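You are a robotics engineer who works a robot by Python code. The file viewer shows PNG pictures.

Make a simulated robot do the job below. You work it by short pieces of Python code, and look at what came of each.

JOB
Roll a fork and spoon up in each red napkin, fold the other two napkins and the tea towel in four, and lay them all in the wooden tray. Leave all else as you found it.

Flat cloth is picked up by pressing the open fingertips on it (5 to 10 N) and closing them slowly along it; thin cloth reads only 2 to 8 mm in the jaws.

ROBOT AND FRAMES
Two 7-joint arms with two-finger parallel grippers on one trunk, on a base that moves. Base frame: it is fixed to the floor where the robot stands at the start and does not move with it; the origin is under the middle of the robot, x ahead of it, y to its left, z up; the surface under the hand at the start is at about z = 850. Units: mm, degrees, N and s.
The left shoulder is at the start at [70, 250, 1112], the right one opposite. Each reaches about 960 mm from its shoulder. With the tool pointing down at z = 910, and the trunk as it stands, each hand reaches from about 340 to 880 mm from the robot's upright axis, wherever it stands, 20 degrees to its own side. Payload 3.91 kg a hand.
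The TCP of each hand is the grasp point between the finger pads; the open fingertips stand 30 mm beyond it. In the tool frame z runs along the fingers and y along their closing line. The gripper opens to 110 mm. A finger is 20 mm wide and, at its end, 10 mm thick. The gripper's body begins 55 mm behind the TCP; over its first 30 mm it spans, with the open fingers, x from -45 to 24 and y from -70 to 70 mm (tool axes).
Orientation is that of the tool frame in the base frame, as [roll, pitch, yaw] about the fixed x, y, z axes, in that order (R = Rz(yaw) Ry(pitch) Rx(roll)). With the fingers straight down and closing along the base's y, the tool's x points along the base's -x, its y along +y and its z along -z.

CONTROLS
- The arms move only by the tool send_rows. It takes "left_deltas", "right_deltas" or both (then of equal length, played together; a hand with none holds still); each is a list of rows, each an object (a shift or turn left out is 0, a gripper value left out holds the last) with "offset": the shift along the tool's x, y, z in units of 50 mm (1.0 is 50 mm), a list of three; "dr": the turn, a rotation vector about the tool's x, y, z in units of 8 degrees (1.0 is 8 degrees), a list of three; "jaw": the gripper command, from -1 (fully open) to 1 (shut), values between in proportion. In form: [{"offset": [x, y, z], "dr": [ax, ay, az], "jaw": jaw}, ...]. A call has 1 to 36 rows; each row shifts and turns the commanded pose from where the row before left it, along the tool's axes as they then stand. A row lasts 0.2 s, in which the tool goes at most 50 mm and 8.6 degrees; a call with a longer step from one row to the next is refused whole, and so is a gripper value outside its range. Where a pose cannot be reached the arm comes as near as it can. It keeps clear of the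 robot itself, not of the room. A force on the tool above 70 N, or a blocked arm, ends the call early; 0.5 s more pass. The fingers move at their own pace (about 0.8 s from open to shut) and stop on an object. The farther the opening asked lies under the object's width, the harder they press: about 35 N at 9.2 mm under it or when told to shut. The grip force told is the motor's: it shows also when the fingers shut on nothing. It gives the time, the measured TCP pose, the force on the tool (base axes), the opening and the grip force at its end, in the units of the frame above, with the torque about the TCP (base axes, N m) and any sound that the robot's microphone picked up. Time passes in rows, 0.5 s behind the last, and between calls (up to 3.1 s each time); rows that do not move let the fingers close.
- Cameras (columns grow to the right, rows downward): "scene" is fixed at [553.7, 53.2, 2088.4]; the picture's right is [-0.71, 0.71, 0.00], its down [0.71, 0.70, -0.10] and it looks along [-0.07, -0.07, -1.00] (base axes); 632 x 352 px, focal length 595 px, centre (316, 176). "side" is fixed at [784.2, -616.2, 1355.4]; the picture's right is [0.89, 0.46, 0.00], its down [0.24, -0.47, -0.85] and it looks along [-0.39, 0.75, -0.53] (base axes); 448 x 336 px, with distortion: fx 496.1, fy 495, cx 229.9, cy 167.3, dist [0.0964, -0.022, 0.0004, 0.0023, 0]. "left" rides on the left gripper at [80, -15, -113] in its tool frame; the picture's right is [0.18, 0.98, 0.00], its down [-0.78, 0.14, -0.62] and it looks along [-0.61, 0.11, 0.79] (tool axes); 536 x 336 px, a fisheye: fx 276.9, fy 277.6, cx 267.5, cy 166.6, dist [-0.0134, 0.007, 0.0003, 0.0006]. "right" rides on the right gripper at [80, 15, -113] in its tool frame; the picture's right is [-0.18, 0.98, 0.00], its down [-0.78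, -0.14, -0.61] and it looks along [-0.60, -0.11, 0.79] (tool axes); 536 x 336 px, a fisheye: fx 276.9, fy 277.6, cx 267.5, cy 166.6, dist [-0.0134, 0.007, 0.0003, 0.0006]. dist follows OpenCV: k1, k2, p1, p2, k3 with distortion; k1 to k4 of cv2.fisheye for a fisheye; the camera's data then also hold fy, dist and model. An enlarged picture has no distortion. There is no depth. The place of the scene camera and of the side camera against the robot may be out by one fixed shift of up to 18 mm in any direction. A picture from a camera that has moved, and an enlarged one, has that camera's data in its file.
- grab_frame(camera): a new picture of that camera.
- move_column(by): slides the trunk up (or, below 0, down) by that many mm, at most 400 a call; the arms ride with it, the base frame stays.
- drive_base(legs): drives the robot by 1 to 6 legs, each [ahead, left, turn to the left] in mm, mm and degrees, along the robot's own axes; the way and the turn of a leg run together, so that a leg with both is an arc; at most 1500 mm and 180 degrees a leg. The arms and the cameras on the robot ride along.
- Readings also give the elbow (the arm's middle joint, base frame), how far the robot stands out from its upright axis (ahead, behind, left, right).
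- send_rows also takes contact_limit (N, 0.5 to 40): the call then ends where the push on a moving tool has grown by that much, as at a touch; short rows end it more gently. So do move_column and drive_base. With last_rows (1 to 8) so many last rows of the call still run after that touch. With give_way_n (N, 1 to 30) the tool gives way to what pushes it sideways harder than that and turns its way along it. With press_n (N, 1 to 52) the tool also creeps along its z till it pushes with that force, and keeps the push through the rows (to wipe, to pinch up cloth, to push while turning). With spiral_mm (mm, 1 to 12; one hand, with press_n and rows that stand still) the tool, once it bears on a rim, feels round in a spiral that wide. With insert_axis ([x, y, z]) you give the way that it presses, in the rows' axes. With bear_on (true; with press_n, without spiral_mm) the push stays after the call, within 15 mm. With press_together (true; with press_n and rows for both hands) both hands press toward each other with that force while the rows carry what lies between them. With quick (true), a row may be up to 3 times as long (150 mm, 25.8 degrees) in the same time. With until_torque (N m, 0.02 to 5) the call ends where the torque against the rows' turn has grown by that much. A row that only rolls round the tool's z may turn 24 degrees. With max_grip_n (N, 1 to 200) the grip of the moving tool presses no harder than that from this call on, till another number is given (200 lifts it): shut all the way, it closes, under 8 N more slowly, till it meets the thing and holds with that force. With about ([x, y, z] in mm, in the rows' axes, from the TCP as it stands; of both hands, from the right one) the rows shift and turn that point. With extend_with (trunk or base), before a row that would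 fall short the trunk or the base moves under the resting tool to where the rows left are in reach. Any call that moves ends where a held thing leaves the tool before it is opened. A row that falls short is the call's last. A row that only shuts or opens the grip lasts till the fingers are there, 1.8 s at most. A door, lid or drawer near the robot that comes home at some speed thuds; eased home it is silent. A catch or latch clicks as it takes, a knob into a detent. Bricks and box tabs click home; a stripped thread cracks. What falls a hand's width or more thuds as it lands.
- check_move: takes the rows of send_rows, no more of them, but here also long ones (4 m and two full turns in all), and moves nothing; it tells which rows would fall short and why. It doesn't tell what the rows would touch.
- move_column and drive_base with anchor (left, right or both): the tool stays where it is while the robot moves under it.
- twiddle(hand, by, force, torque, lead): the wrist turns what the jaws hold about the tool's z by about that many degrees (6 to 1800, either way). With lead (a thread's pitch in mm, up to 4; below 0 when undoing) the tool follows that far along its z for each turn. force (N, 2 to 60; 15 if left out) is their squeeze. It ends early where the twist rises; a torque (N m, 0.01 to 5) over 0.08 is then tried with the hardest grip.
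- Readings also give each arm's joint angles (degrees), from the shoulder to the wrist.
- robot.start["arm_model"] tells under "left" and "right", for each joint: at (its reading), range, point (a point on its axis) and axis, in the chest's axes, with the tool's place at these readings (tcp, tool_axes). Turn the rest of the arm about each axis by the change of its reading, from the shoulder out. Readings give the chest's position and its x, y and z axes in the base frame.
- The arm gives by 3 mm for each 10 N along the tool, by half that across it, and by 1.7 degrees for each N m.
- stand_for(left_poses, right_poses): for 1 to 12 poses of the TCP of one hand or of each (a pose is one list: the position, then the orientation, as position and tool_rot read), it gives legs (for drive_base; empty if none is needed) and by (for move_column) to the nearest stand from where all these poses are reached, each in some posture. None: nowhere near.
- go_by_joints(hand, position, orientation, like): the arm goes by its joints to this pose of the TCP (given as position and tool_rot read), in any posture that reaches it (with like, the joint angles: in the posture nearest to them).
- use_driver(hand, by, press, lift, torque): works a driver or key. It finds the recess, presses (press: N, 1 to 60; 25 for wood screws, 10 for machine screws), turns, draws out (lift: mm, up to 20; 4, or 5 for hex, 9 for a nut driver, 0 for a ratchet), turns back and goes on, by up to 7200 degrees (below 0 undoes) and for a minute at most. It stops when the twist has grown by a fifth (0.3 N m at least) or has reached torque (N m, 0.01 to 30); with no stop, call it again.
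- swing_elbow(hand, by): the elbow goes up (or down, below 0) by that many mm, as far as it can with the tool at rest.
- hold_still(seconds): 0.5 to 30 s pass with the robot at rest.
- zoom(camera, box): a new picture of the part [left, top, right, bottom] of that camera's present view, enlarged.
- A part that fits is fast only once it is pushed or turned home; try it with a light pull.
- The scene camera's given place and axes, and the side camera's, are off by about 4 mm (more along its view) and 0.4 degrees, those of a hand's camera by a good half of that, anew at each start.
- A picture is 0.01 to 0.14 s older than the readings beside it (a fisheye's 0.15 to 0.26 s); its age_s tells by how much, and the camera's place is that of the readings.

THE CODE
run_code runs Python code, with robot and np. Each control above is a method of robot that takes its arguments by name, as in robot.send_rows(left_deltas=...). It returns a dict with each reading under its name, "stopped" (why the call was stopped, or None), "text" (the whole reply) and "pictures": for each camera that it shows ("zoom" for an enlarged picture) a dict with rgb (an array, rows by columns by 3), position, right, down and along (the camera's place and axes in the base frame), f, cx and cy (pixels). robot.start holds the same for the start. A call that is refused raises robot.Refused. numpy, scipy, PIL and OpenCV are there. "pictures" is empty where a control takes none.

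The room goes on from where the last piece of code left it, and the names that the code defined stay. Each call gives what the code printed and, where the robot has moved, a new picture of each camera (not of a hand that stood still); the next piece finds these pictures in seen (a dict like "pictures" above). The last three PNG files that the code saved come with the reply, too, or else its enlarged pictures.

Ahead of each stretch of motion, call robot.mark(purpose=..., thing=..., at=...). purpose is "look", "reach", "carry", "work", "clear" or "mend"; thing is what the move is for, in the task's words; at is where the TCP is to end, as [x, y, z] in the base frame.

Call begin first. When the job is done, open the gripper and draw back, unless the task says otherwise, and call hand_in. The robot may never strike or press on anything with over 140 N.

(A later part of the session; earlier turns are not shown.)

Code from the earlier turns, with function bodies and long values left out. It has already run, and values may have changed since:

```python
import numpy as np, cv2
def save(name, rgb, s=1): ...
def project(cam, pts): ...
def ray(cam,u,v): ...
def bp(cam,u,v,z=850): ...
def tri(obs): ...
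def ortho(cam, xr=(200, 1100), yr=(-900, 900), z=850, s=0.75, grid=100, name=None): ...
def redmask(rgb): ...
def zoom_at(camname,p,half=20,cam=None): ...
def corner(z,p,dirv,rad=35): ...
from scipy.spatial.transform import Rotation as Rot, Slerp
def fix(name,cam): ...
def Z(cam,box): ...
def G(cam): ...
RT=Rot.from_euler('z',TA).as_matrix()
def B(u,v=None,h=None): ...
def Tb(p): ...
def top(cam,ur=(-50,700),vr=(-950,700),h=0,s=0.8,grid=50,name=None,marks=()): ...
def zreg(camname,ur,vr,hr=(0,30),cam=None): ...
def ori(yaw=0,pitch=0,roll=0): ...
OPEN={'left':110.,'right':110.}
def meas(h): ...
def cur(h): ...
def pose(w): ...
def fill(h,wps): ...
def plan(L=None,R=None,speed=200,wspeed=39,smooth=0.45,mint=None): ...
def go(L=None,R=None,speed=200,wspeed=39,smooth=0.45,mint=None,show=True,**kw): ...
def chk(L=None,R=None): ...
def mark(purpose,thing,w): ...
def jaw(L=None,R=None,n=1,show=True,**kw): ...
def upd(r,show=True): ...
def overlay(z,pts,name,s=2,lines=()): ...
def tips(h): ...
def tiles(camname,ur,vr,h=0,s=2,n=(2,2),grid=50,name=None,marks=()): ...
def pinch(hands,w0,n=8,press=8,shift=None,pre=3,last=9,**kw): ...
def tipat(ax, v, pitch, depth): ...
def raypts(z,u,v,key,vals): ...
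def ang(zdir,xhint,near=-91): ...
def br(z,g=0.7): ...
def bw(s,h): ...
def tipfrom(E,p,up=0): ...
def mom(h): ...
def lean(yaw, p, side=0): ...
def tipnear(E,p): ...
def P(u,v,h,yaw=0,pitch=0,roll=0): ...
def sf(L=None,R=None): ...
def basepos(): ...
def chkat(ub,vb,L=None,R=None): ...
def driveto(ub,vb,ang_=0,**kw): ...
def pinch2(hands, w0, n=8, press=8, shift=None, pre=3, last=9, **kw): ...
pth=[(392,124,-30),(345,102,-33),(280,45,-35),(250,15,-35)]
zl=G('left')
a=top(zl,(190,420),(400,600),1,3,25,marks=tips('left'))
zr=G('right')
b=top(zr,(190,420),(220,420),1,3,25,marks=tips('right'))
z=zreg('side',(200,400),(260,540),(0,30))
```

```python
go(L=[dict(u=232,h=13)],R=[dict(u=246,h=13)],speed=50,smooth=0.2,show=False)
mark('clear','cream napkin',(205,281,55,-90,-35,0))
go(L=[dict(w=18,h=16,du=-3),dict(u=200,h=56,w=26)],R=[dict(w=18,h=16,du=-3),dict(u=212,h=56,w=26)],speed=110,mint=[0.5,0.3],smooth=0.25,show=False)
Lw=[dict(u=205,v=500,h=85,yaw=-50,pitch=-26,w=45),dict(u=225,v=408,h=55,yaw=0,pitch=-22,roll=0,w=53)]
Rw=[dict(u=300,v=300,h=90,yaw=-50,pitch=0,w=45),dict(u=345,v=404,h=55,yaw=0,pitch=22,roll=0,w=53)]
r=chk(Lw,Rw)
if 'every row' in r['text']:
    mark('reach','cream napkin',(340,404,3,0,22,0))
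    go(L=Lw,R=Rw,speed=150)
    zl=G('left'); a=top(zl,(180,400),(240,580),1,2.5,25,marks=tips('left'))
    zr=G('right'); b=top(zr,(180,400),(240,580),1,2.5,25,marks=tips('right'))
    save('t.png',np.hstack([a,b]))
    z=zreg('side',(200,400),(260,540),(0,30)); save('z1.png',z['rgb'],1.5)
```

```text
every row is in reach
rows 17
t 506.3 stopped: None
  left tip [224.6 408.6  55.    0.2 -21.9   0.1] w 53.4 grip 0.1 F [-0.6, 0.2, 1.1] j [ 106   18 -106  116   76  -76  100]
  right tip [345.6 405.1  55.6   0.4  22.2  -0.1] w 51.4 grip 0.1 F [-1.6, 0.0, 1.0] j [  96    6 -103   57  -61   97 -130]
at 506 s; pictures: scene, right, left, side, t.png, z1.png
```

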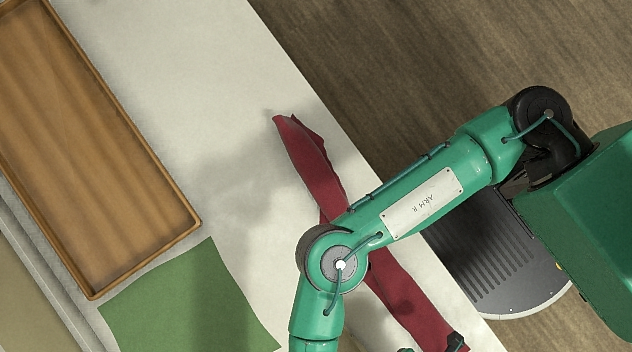

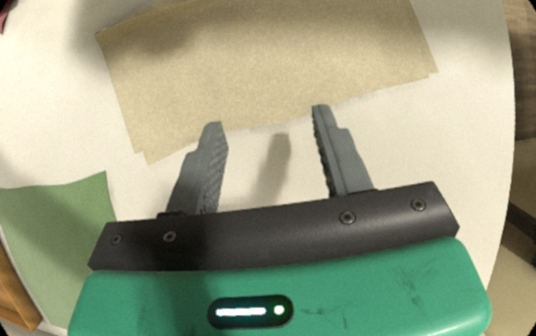

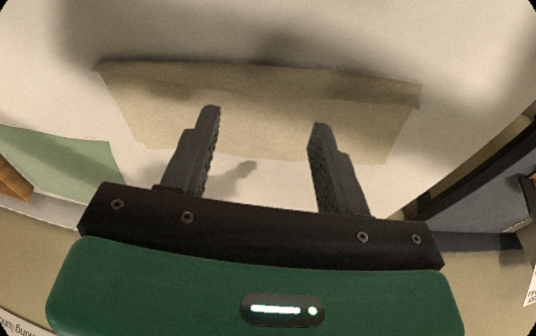

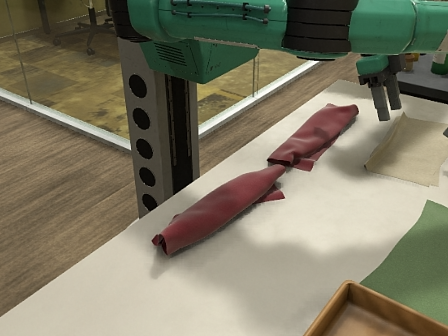

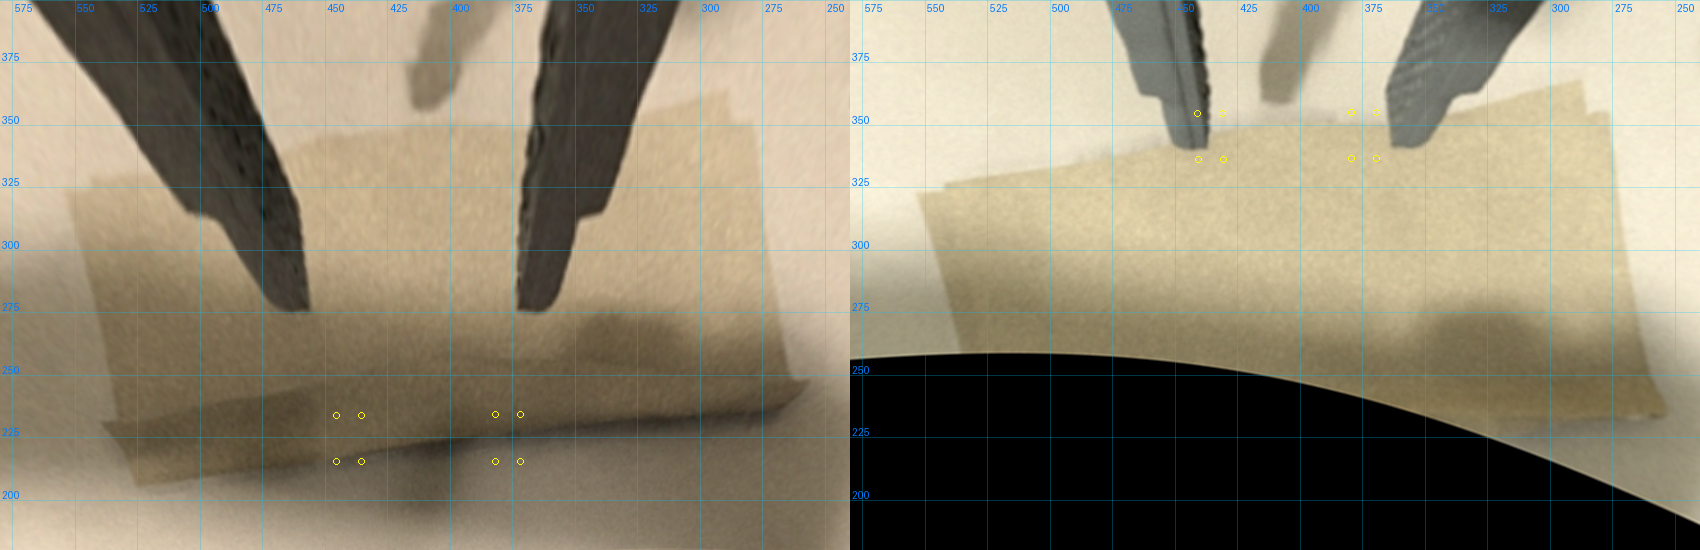

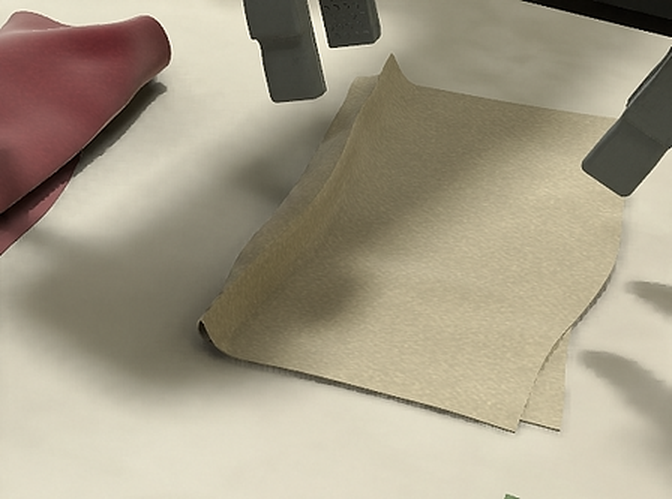

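```python
def stretch(im,lo=2,hi=98):
    im=np.asarray(im,float); a,b=np.percentile(im,[lo,hi]); return np.clip((im-a)/(b-a)*255,0,255)
z=Z('right',(190,70,370,170)); overlay(dict(z,rgb=stretch(z['rgb'],15,99)),[(350,v,0) for v in(360,380,400,420,440,460)],'z.png',2)
z=zreg('side',(325,375),(290,440),(0,10)); save('z1.png',stretch(z['rgb']),2)
z=Z('left',(170,40,370,140)); save('z2.png',stretch(z['rgb'],10,99),2)
```

```text
at 506 s; pictures: z.png, z1.png, z2.png
```

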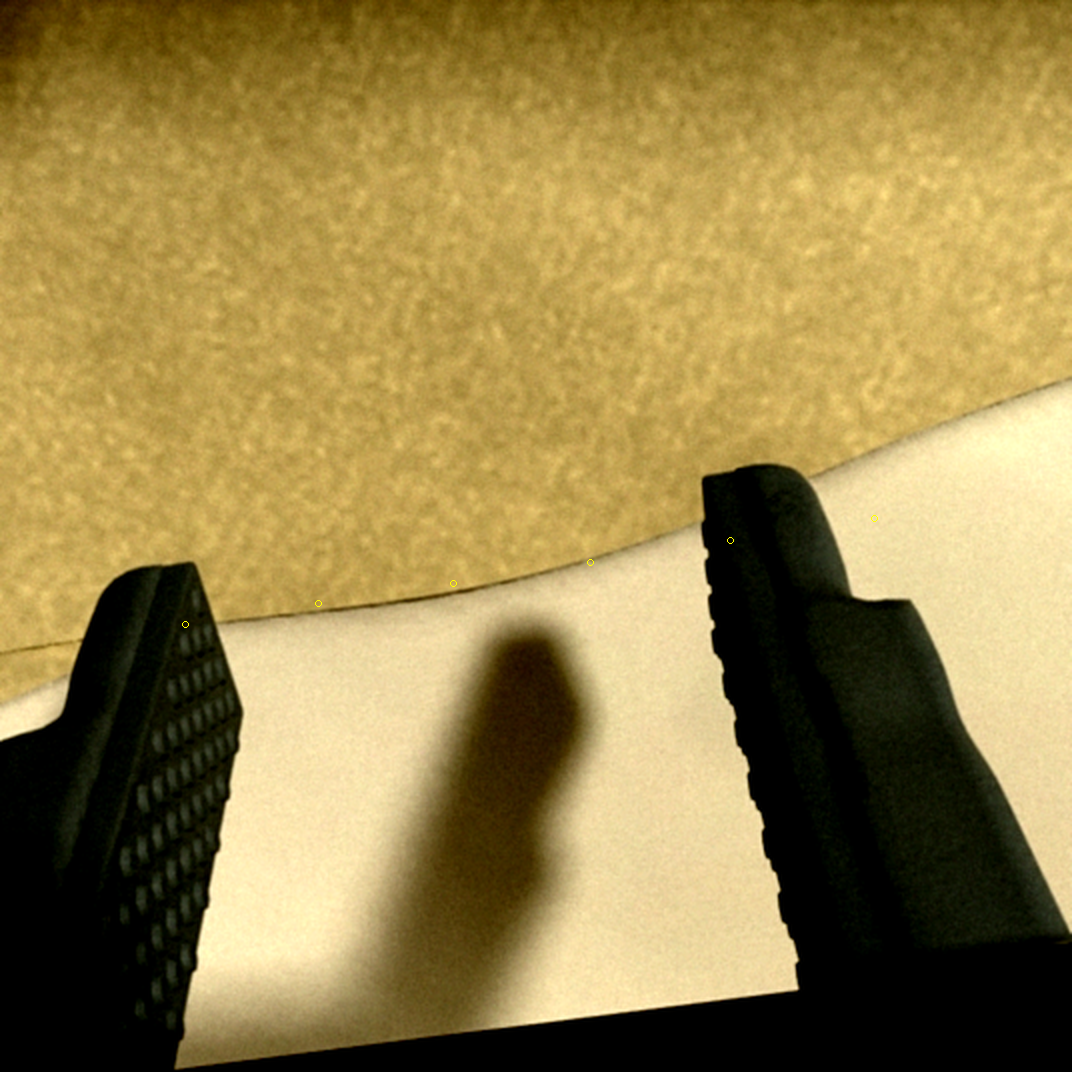

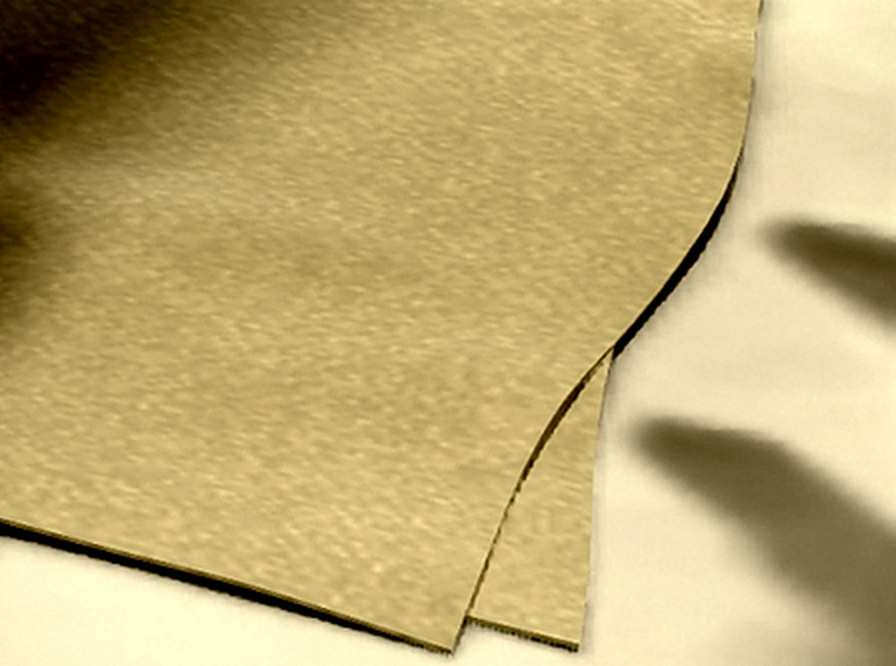

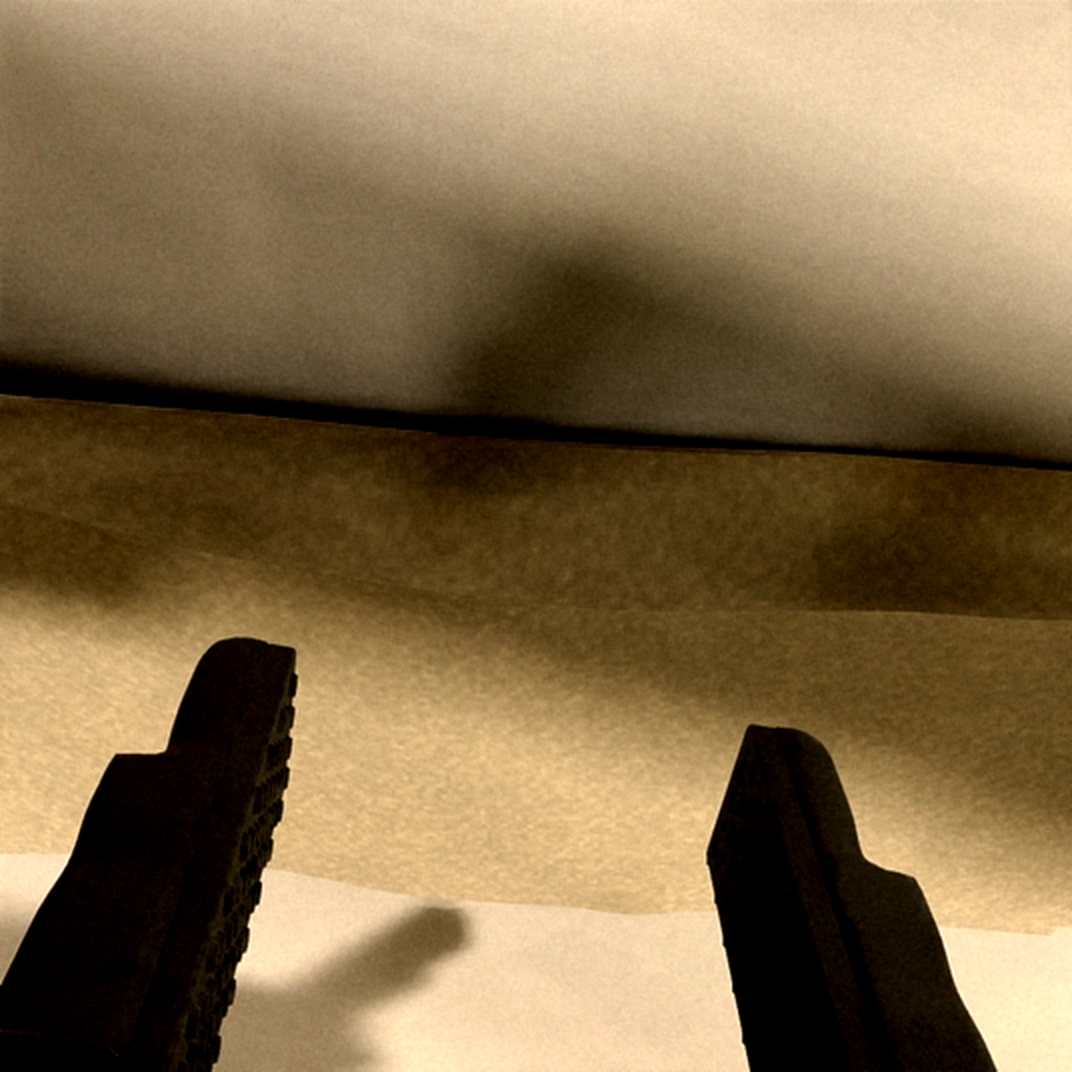

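```python
Lw=[dict(lean(7,-20),u=266,v=400,h=30),dict(u=264,h=9),dict(u=233,v=396,h=6.5)]
Rw=[dict(lean(7,20),u=350,v=412,h=45),dict(u=345,h=30),dict(u=322,v=409.5,h=6)]
r=chk(Lw,Rw)
go(L=Lw,R=Rw,speed=[80,60,60],smooth=0.25,show=False)
pinch(['left','right'],53,n=5,press=9,pre=3,last=12,max_grip_n=25)
a=Z('left',(120,40,420,220))['rgb']; b=Z('right',(120,20,420,220))['rgb']; save('z.png',np.hstack([stretch(a),stretch(b)]),1.3)
z=zreg('side',(200,380),(260,540),(0,30)); save('z1.png',stretch(z['rgb']),1.6)
```

```text
every row is in reach
t 514.0 stopped: None
  left tip [236.9 396.3   2.6   6.5 -20.2   2.3] w 2.3 grip 21.6 F [-0.9, 0.4, 9.4] j [ 100   14 -109  110   74  -76  106]
  right tip [319.1 409.2   2.2   6.7  19.7  -2.1] w 2.9 grip 22.1 F [-1.8, 1.8, 10.4] j [  94    8 -106   65  -65   91 -132]
at 514 s; pictures: scene, right, left, side, z.png, z1.png
```

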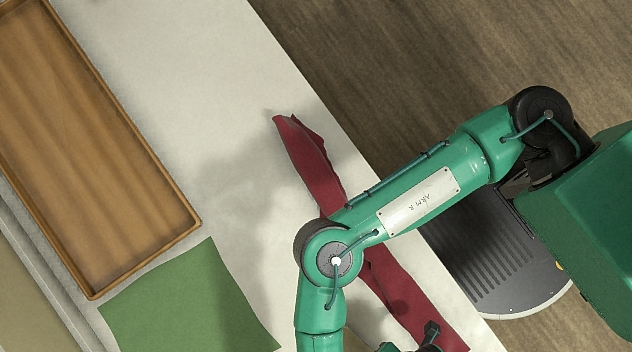

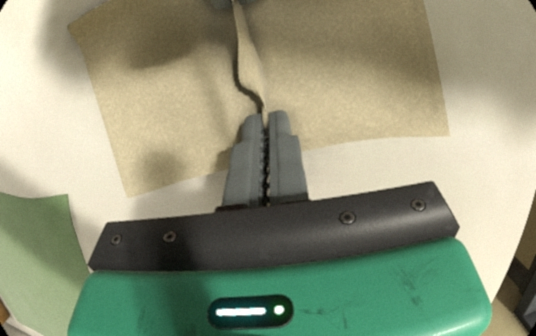

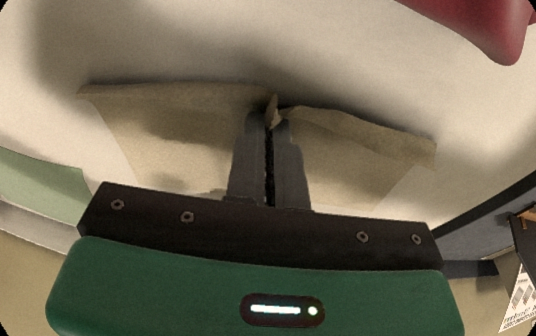

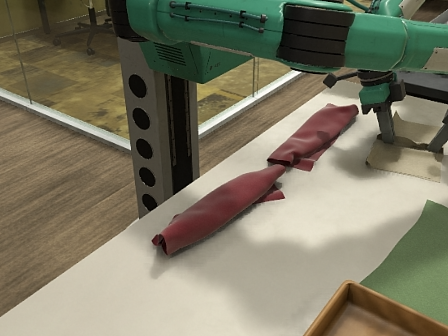

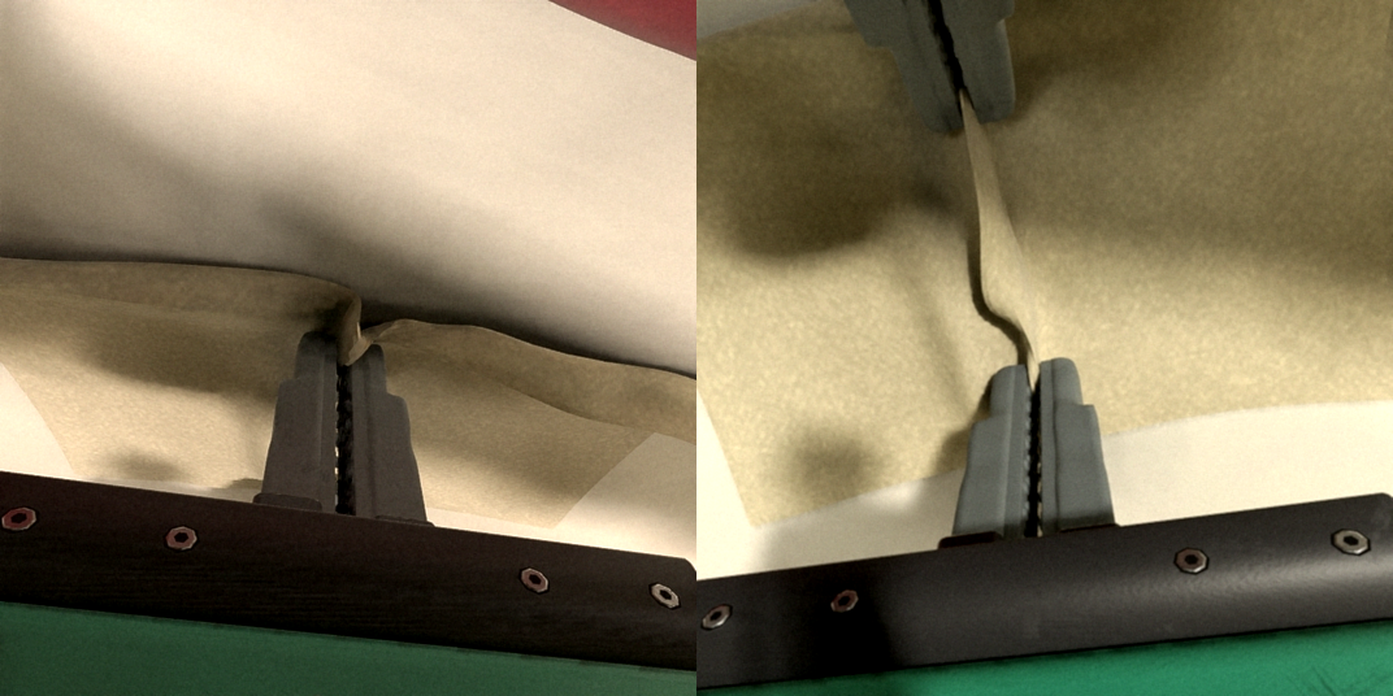

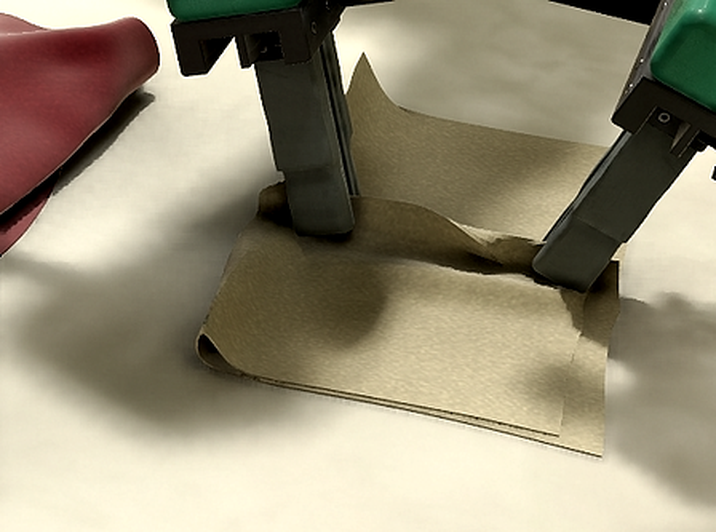

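```python
zr=Z('right',(40,0,500,230)); b=top(dict(zr,rgb=stretch(zr['rgb'],20,99)),(190,400),(250,570),1,3.5,25,'t.png',marks=tips('right'))
_=tiles('side',(190,400),(250,570),1,3.5,(2,2),25,'map.png')
z=zreg('side',(290,380),(340,470),(0,30)); save('z1.png',stretch(z['rgb']),1.6)
```

```text
at 514 s; pictures: t.png, map.png, z1.png
```

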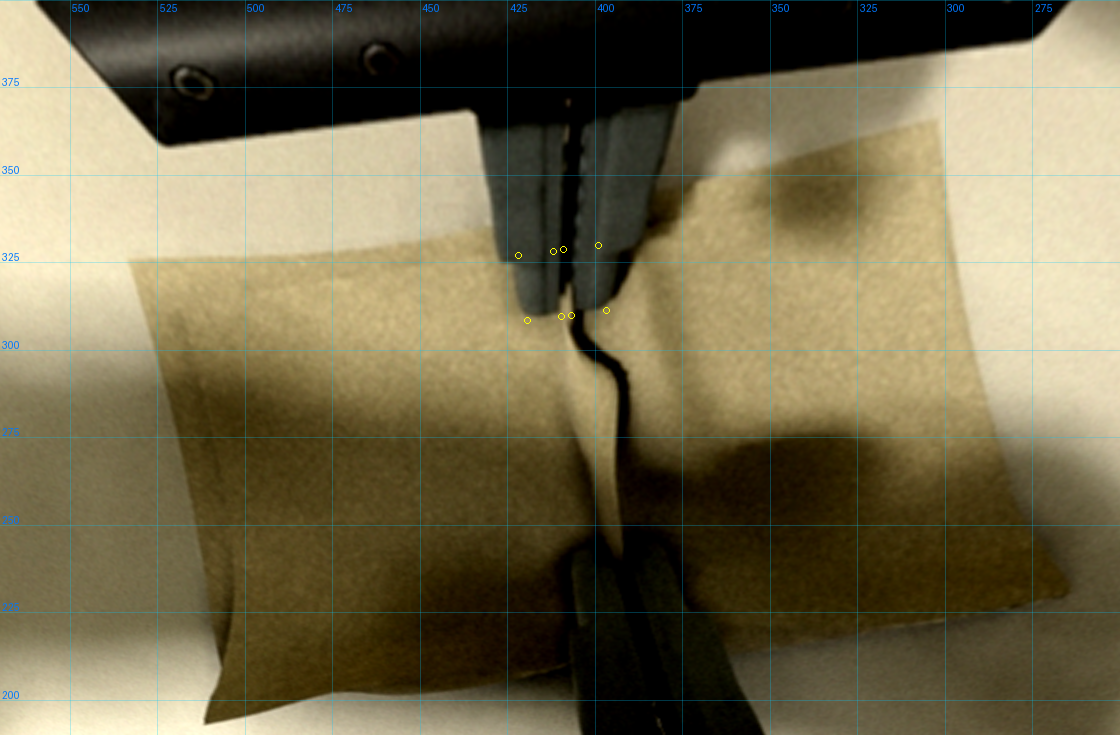

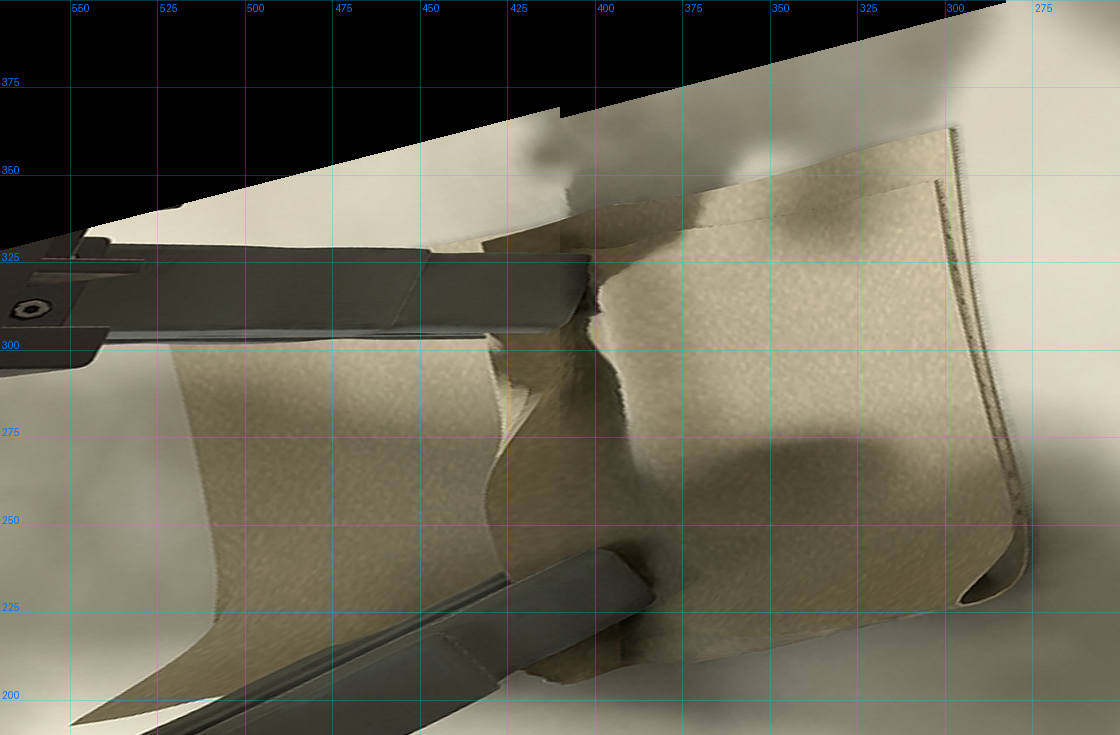

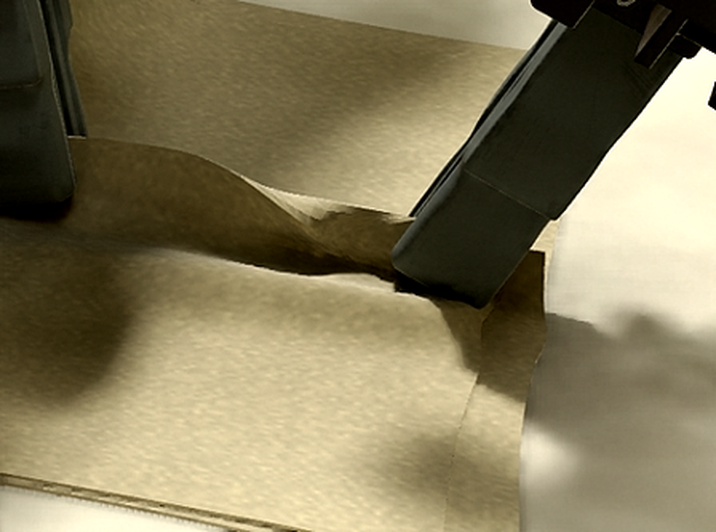

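```python
class Pair:
    def __init__(s):
        s.t={h:cur(h)[:3].copy() for h in('left','right')}; s.R={h:RT.T@meas(h)[1] for h in('left','right')}; s.y={h:cur(h)[3] for h in('left','right')}
        s.c=(s.t['left']+s.t['right'])/2; d=s.t['left']-s.t['right']; s.psi=np.degrees(np.arctan2(d[1],d[0]))%360; s.d=np.linalg.norm(d)
    def at(s,u,v,h,turn=0,pitch=0,spread=0,roll=0,**kw):
        M=Rot.from_euler('x',roll,degrees=True).as_matrix()@Rot.from_euler('y',pitch,degrees=True).as_matrix()@Rot.from_euler('z',turn,degrees=True).as_matrix(); out={}
        for hd in s.t:
            p=np.array([u,v,h])+M@((s.t[hd]-s.c)*(1+spread/s.d)); R=M@s.R[hd]
            out[hd]=dict(ang(R[:,2],R[:,0],near=s.y[hd]+turn),u=p[0],v=p[1],h=p[2],**kw)
        return out
    def path(s,pts):
        W=[s.at(*p[:-1],**p[-1]) if isinstance(p[-1],dict) else s.at(*p) for p in pts]; return [w['left'] for w in W],[w['right'] for w in W]
pr=Pair(); print(pr.c,pr.psi,pr.d); T=90-pr.psi
print(pr.at(300,400,100,T,-30))
Lw,Rw=pr.path([(pr.c[0],pr.c[1],70,0,0,2),(290,403,150,T*0.15,0,3),(330,403,175,T*0.55,-8,3),(400,403,180,T,-20,3)])
r=chk(Lw,Rw)
if 'every row' in r['text']:
    mark('work','cream napkin',(400,362,180,-90,-20,0))
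    go(L=Lw,R=Rw,speed=130)
    a=Z('left',(120,0,420,220))['rgb']; b=Z('right',(120,0,420,220))['rgb']; save('z.png',np.hstack([stretch(a),stretch(b)]),1.3)
    z=zreg('side',(360,440),(320,490),(40,200)); save('z1.png',stretch(z['rgb']),1.6)
```

```text
[278.  402.8   2.4] 188.9032893883461 83.24537782197811
{'left': {'yaw': np.float64(-92.17277240806114), 'pitch': np.float64(-29.152616142186705), 'roll': np.float64(-20.283287928547143), 'u': np.float64(299.90264725899203), 'v': np.float64(441.6222335051381), 'h': np.float64(100.16861989368185)}, 'right': {'yaw': np.float64(-92.02436731349805), 'pitch': np.float64(-30.967720100062603), 'roll': np.float64(19.779469345566113), 'u': np.float64(300.09735274100797), 'v': np.float64(358.3777664948619), 'h': np.float64(99.83138010631815)}}
every row is in reach
rows 21
t 518.9 stopped: None
  left tip [400.5 444.9 175.9 -92.2 -19.5 -20.2] w 2.3 grip 21.7 F [-0.9, -0.7, 1.2] j [102  28 -92  88  95 -67 -35]
  right tip [399.5 360.3 175.6 -92.3 -21.1  19.6] w 2.9 grip 21.0 F [0.0, 1.4, 0.8] j [ 116   28 -112   90  -74   54  -32]
at 519 s; pictures: scene, right, left, side, z.png, z1.png
```

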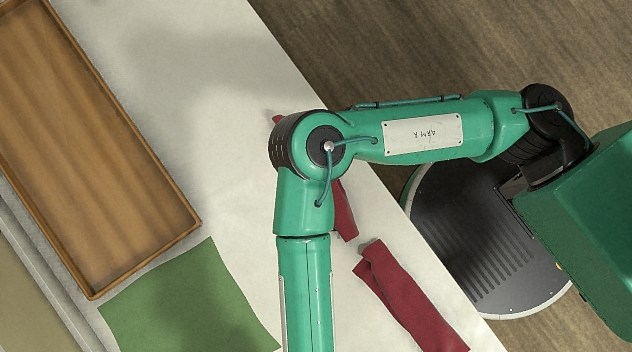

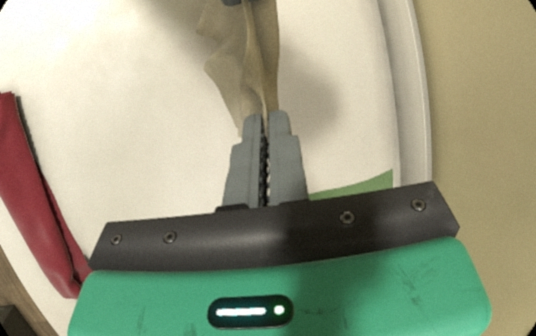

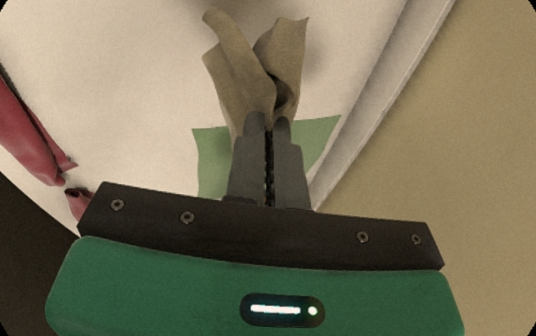

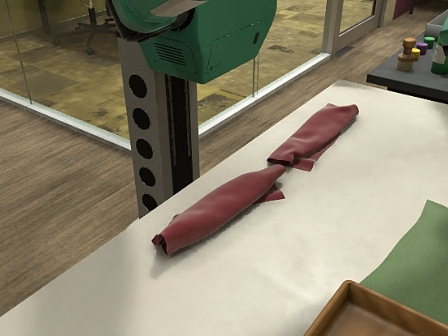

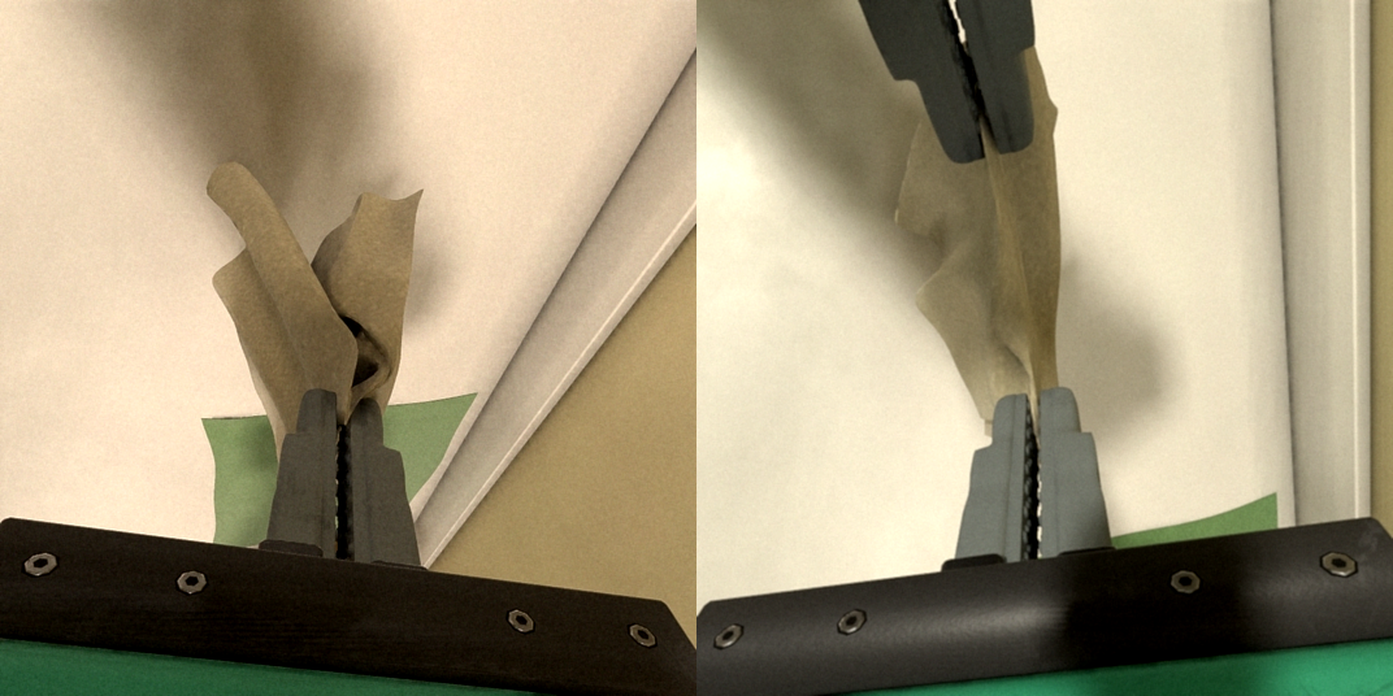

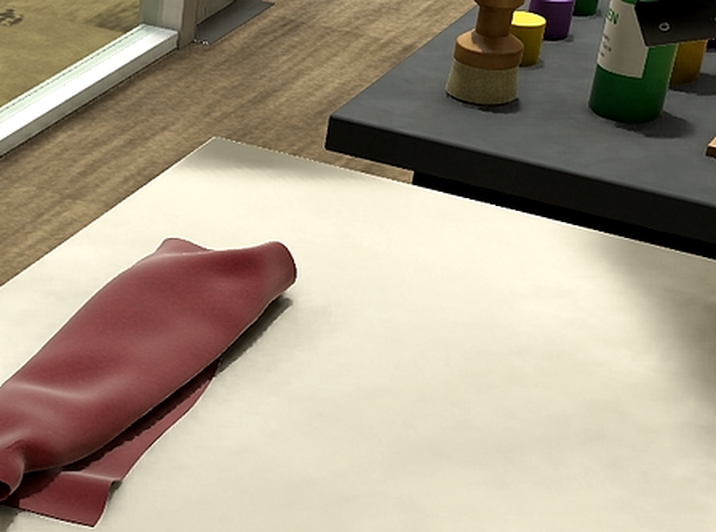

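```python
print(Tb(G('side')['position']))
mark('carry','cream napkin',(400,-345,176,-92,-21,20))
driveto(-300,-296,0)
z=zreg('side',(350,450),(-390,-220),(40,200)); save('z1.png',stretch(z['rgb']),1.6)
_=tiles('scene',(320,660),(-720,-40),3,2,(2,3),50,'map.png')
```

```text
[ 496.1 -534.7  505.4]
t 523.1 stopped: None
  left tip [ 395.7 -259.5  176.5  -92.3  -19.4  -20.1] w 2.3 grip 21.0 F [-1.1, -1.1, 1.2] j [102  28 -92  88  95 -67 -35]
  right tip [ 394.4 -344.3  175.2  -92.6  -21.1   19.6] w 2.9 grip 21.5 F [-0.1, 1.4, 1.1] j [ 116   28 -112   90  -74   54  -32]
base [-303.9 -294.1    0.2]
at 524 s; pictures: scene, right, left, side, z1.png, map.png
```

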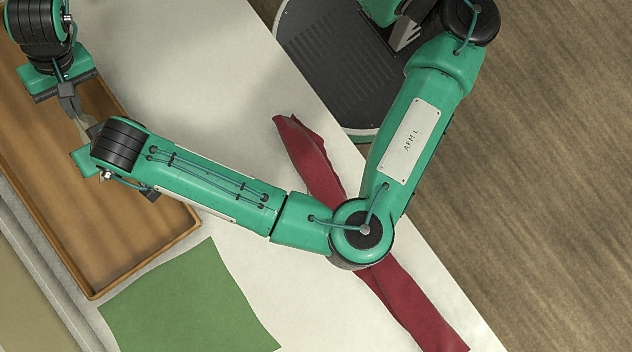

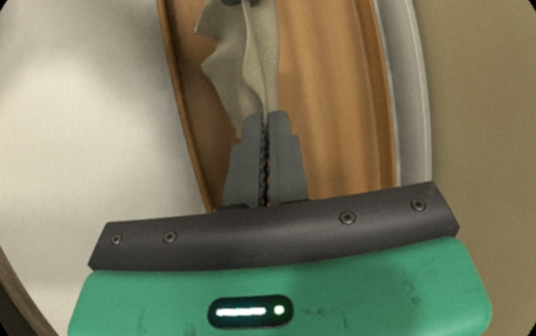

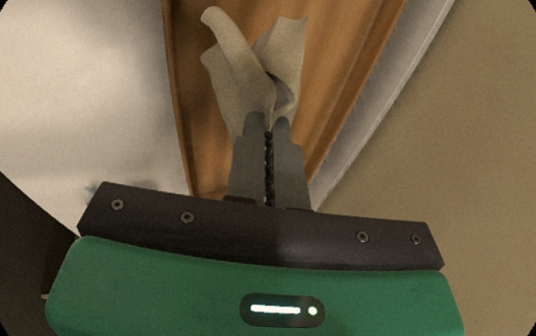

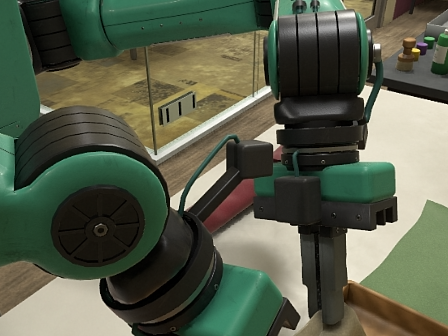

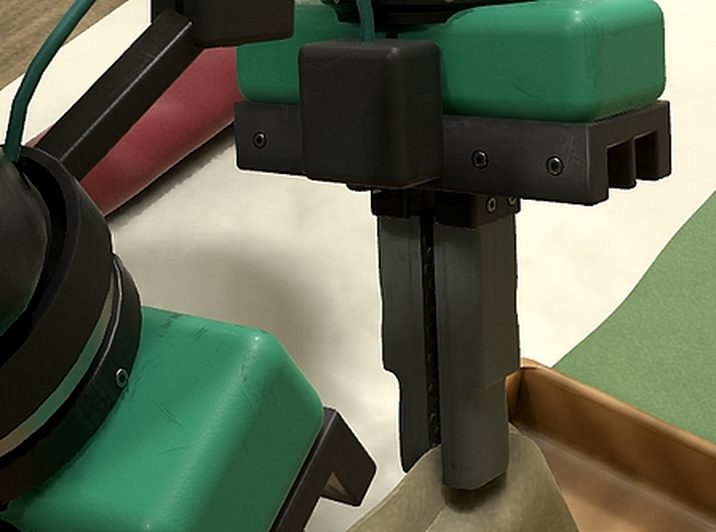

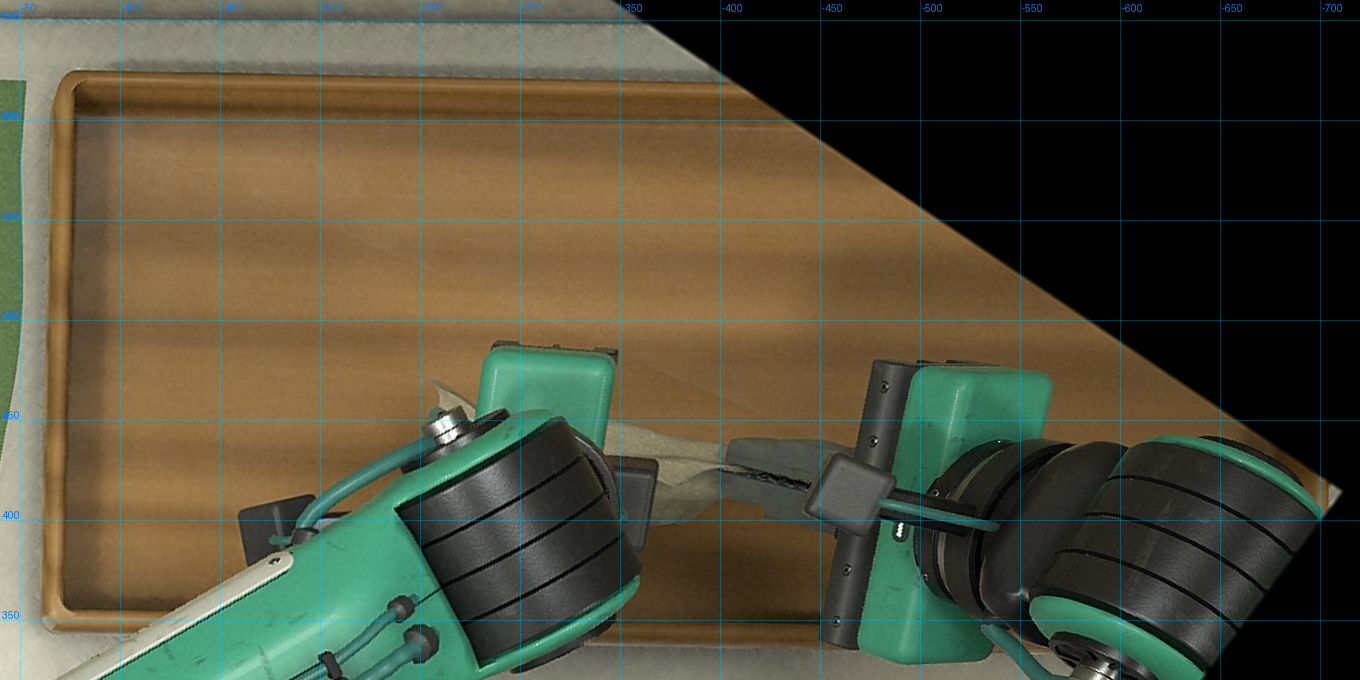

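```python
zl=Z('left',(170,0,350,170)); zr=Z('right',(160,0,340,170)); zs=zreg('scene',(370,450),(-370,-220),(50,170))
save('z.png',np.hstack([stretch(zl['rgb']),stretch(zr['rgb'])]),1.4); save('z1.png',stretch(zs['rgb']),1.5)
Ll=G('left'); Rr=G('right')
for c,nm,px in[(Ll,'L',(208,10)),(Ll,'L',(203,55)),(Ll,'L',(280,17)),(Ll,'L',(306,17)),(Rr,'R',(197,33)),(Rr,'R',(203,65)),(Rr,'R',(236,135))]:
    print(nm,px,raypts(c,*px,'h',[110,85,60]).round(0).tolist())
```

```text
L (208, 10) [[371.0, -214.0, 110.0], [374.0, -226.0, 85.0], [377.0, -238.0, 60.0]]
L (203, 55) [[367.0, -249.0, 110.0], [370.0, -267.0, 85.0], [372.0, -285.0, 60.0]]
L (280, 17) [[420.0, -222.0, 110.0], [431.0, -235.0, 85.0], [441.0, -249.0, 60.0]]
L (306, 17) [[440.0, -221.0, 110.0], [453.0, -235.0, 85.0], [467.0, -249.0, 60.0]]
R (197, 33) [[371.0, -265.0, 110.0], [374.0, -259.0, 85.0], [376.0, -253.0, 60.0]]
R (203, 65) [[371.0, -292.0, 110.0], [373.0, -289.0, 85.0], [375.0, -287.0, 60.0]]
R (236, 135) [[383.0, -354.0, 110.0], [387.0, -358.0, 85.0], [390.0, -362.0, 60.0]]
at 524 s; pictures: z.png, z1.png
```

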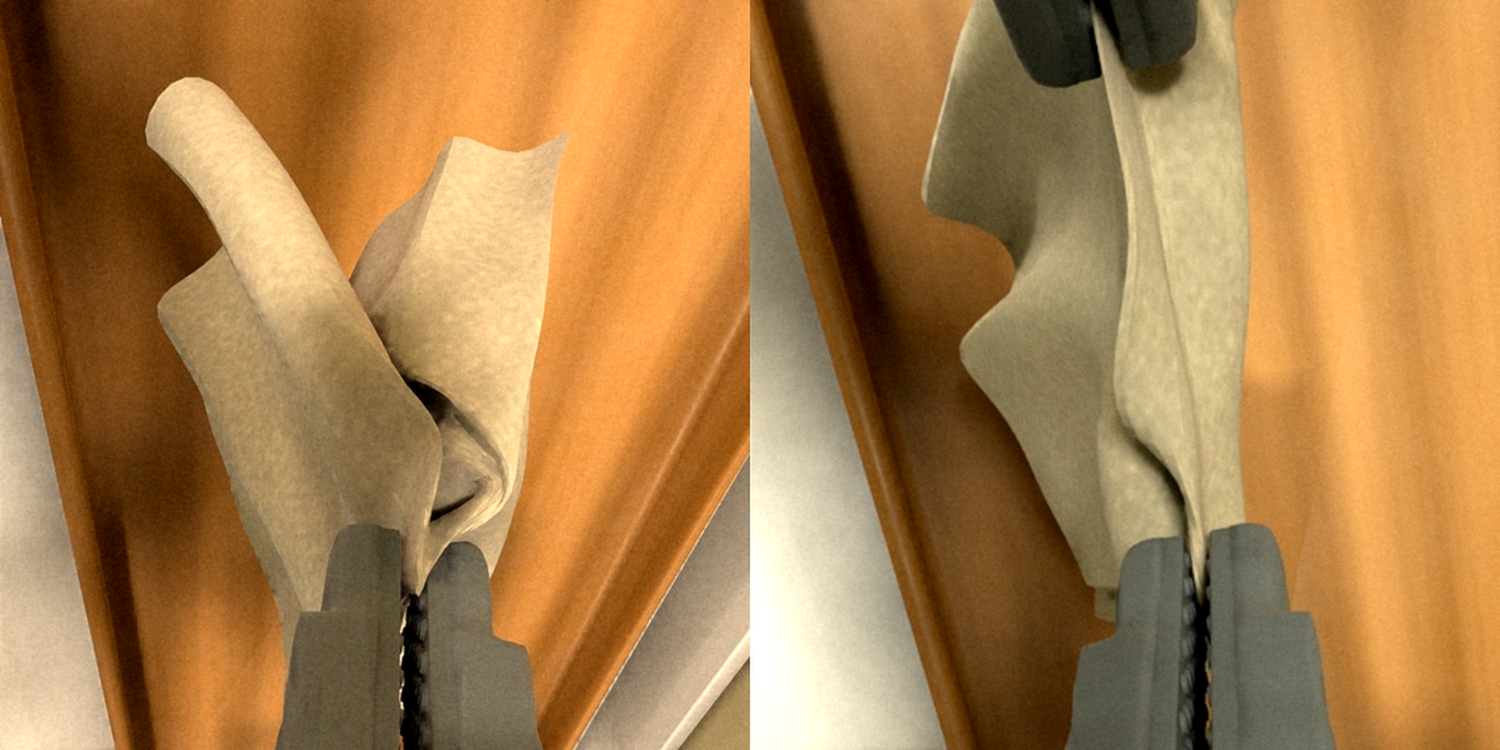

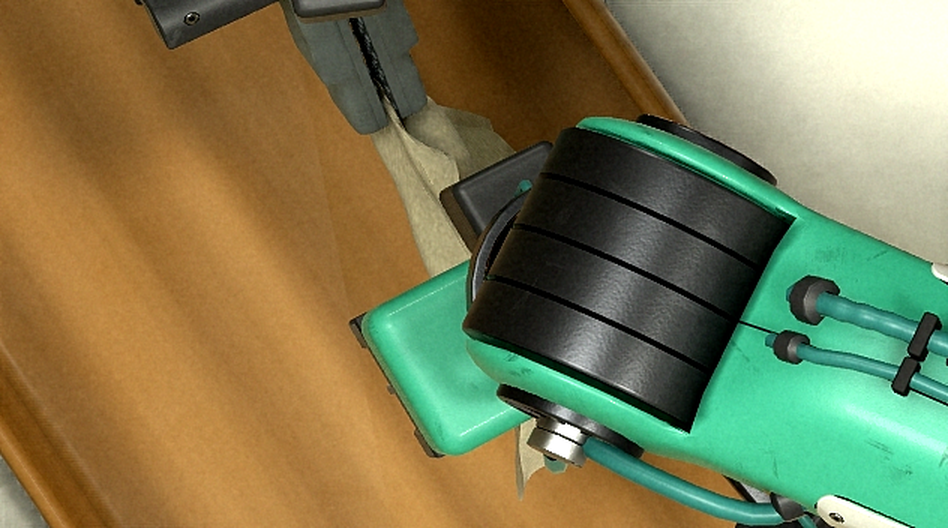

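```python
Lw,Rw=pr.path([(520,-303,184,T,-28,3),(602,-303,178,T,-32,3),(578,-303,138,T,-38,3),(538,-303,98,T,-40,3),(492,-303,50,T,-40,3),(468,-303,27,T,-40,3)])
r=chk(Lw,Rw)
if 'every row' in r['text']:
    mark('carry','cream napkin',(468,-345,27,-92,-40,20))
    go(L=Lw,R=Rw,speed=[150,150,100,100,100,70])
    a=Z('left',(120,0,420,220))['rgb']; b=Z('right',(120,0,420,220))['rgb']; save('z.png',np.hstack([stretch(a),stretch(b)]),1.3)
    _=tiles('scene',(400,640),(-420,-180),10,3.5,(2,2),25,'map.png')
```

```text
every row is in reach
rows 21
t 528.7 stopped: None
  left tip [ 468.  -257.9   26.4  -92.   -39.3  -20.4] w 2.3 grip 20.9 F [-0.9, -1.7, 2.2] j [  90   27 -101   87   61  -43  -24]
  right tip [ 469.  -343.4   27.1  -91.9  -41.    20.1] w 2.7 grip 21.1 F [0.8, 2.0, 1.0] j [ 105   24 -124   89 -117   29   -7]
at 529 s; pictures: scene, right, left, side, z.png, map.png
```

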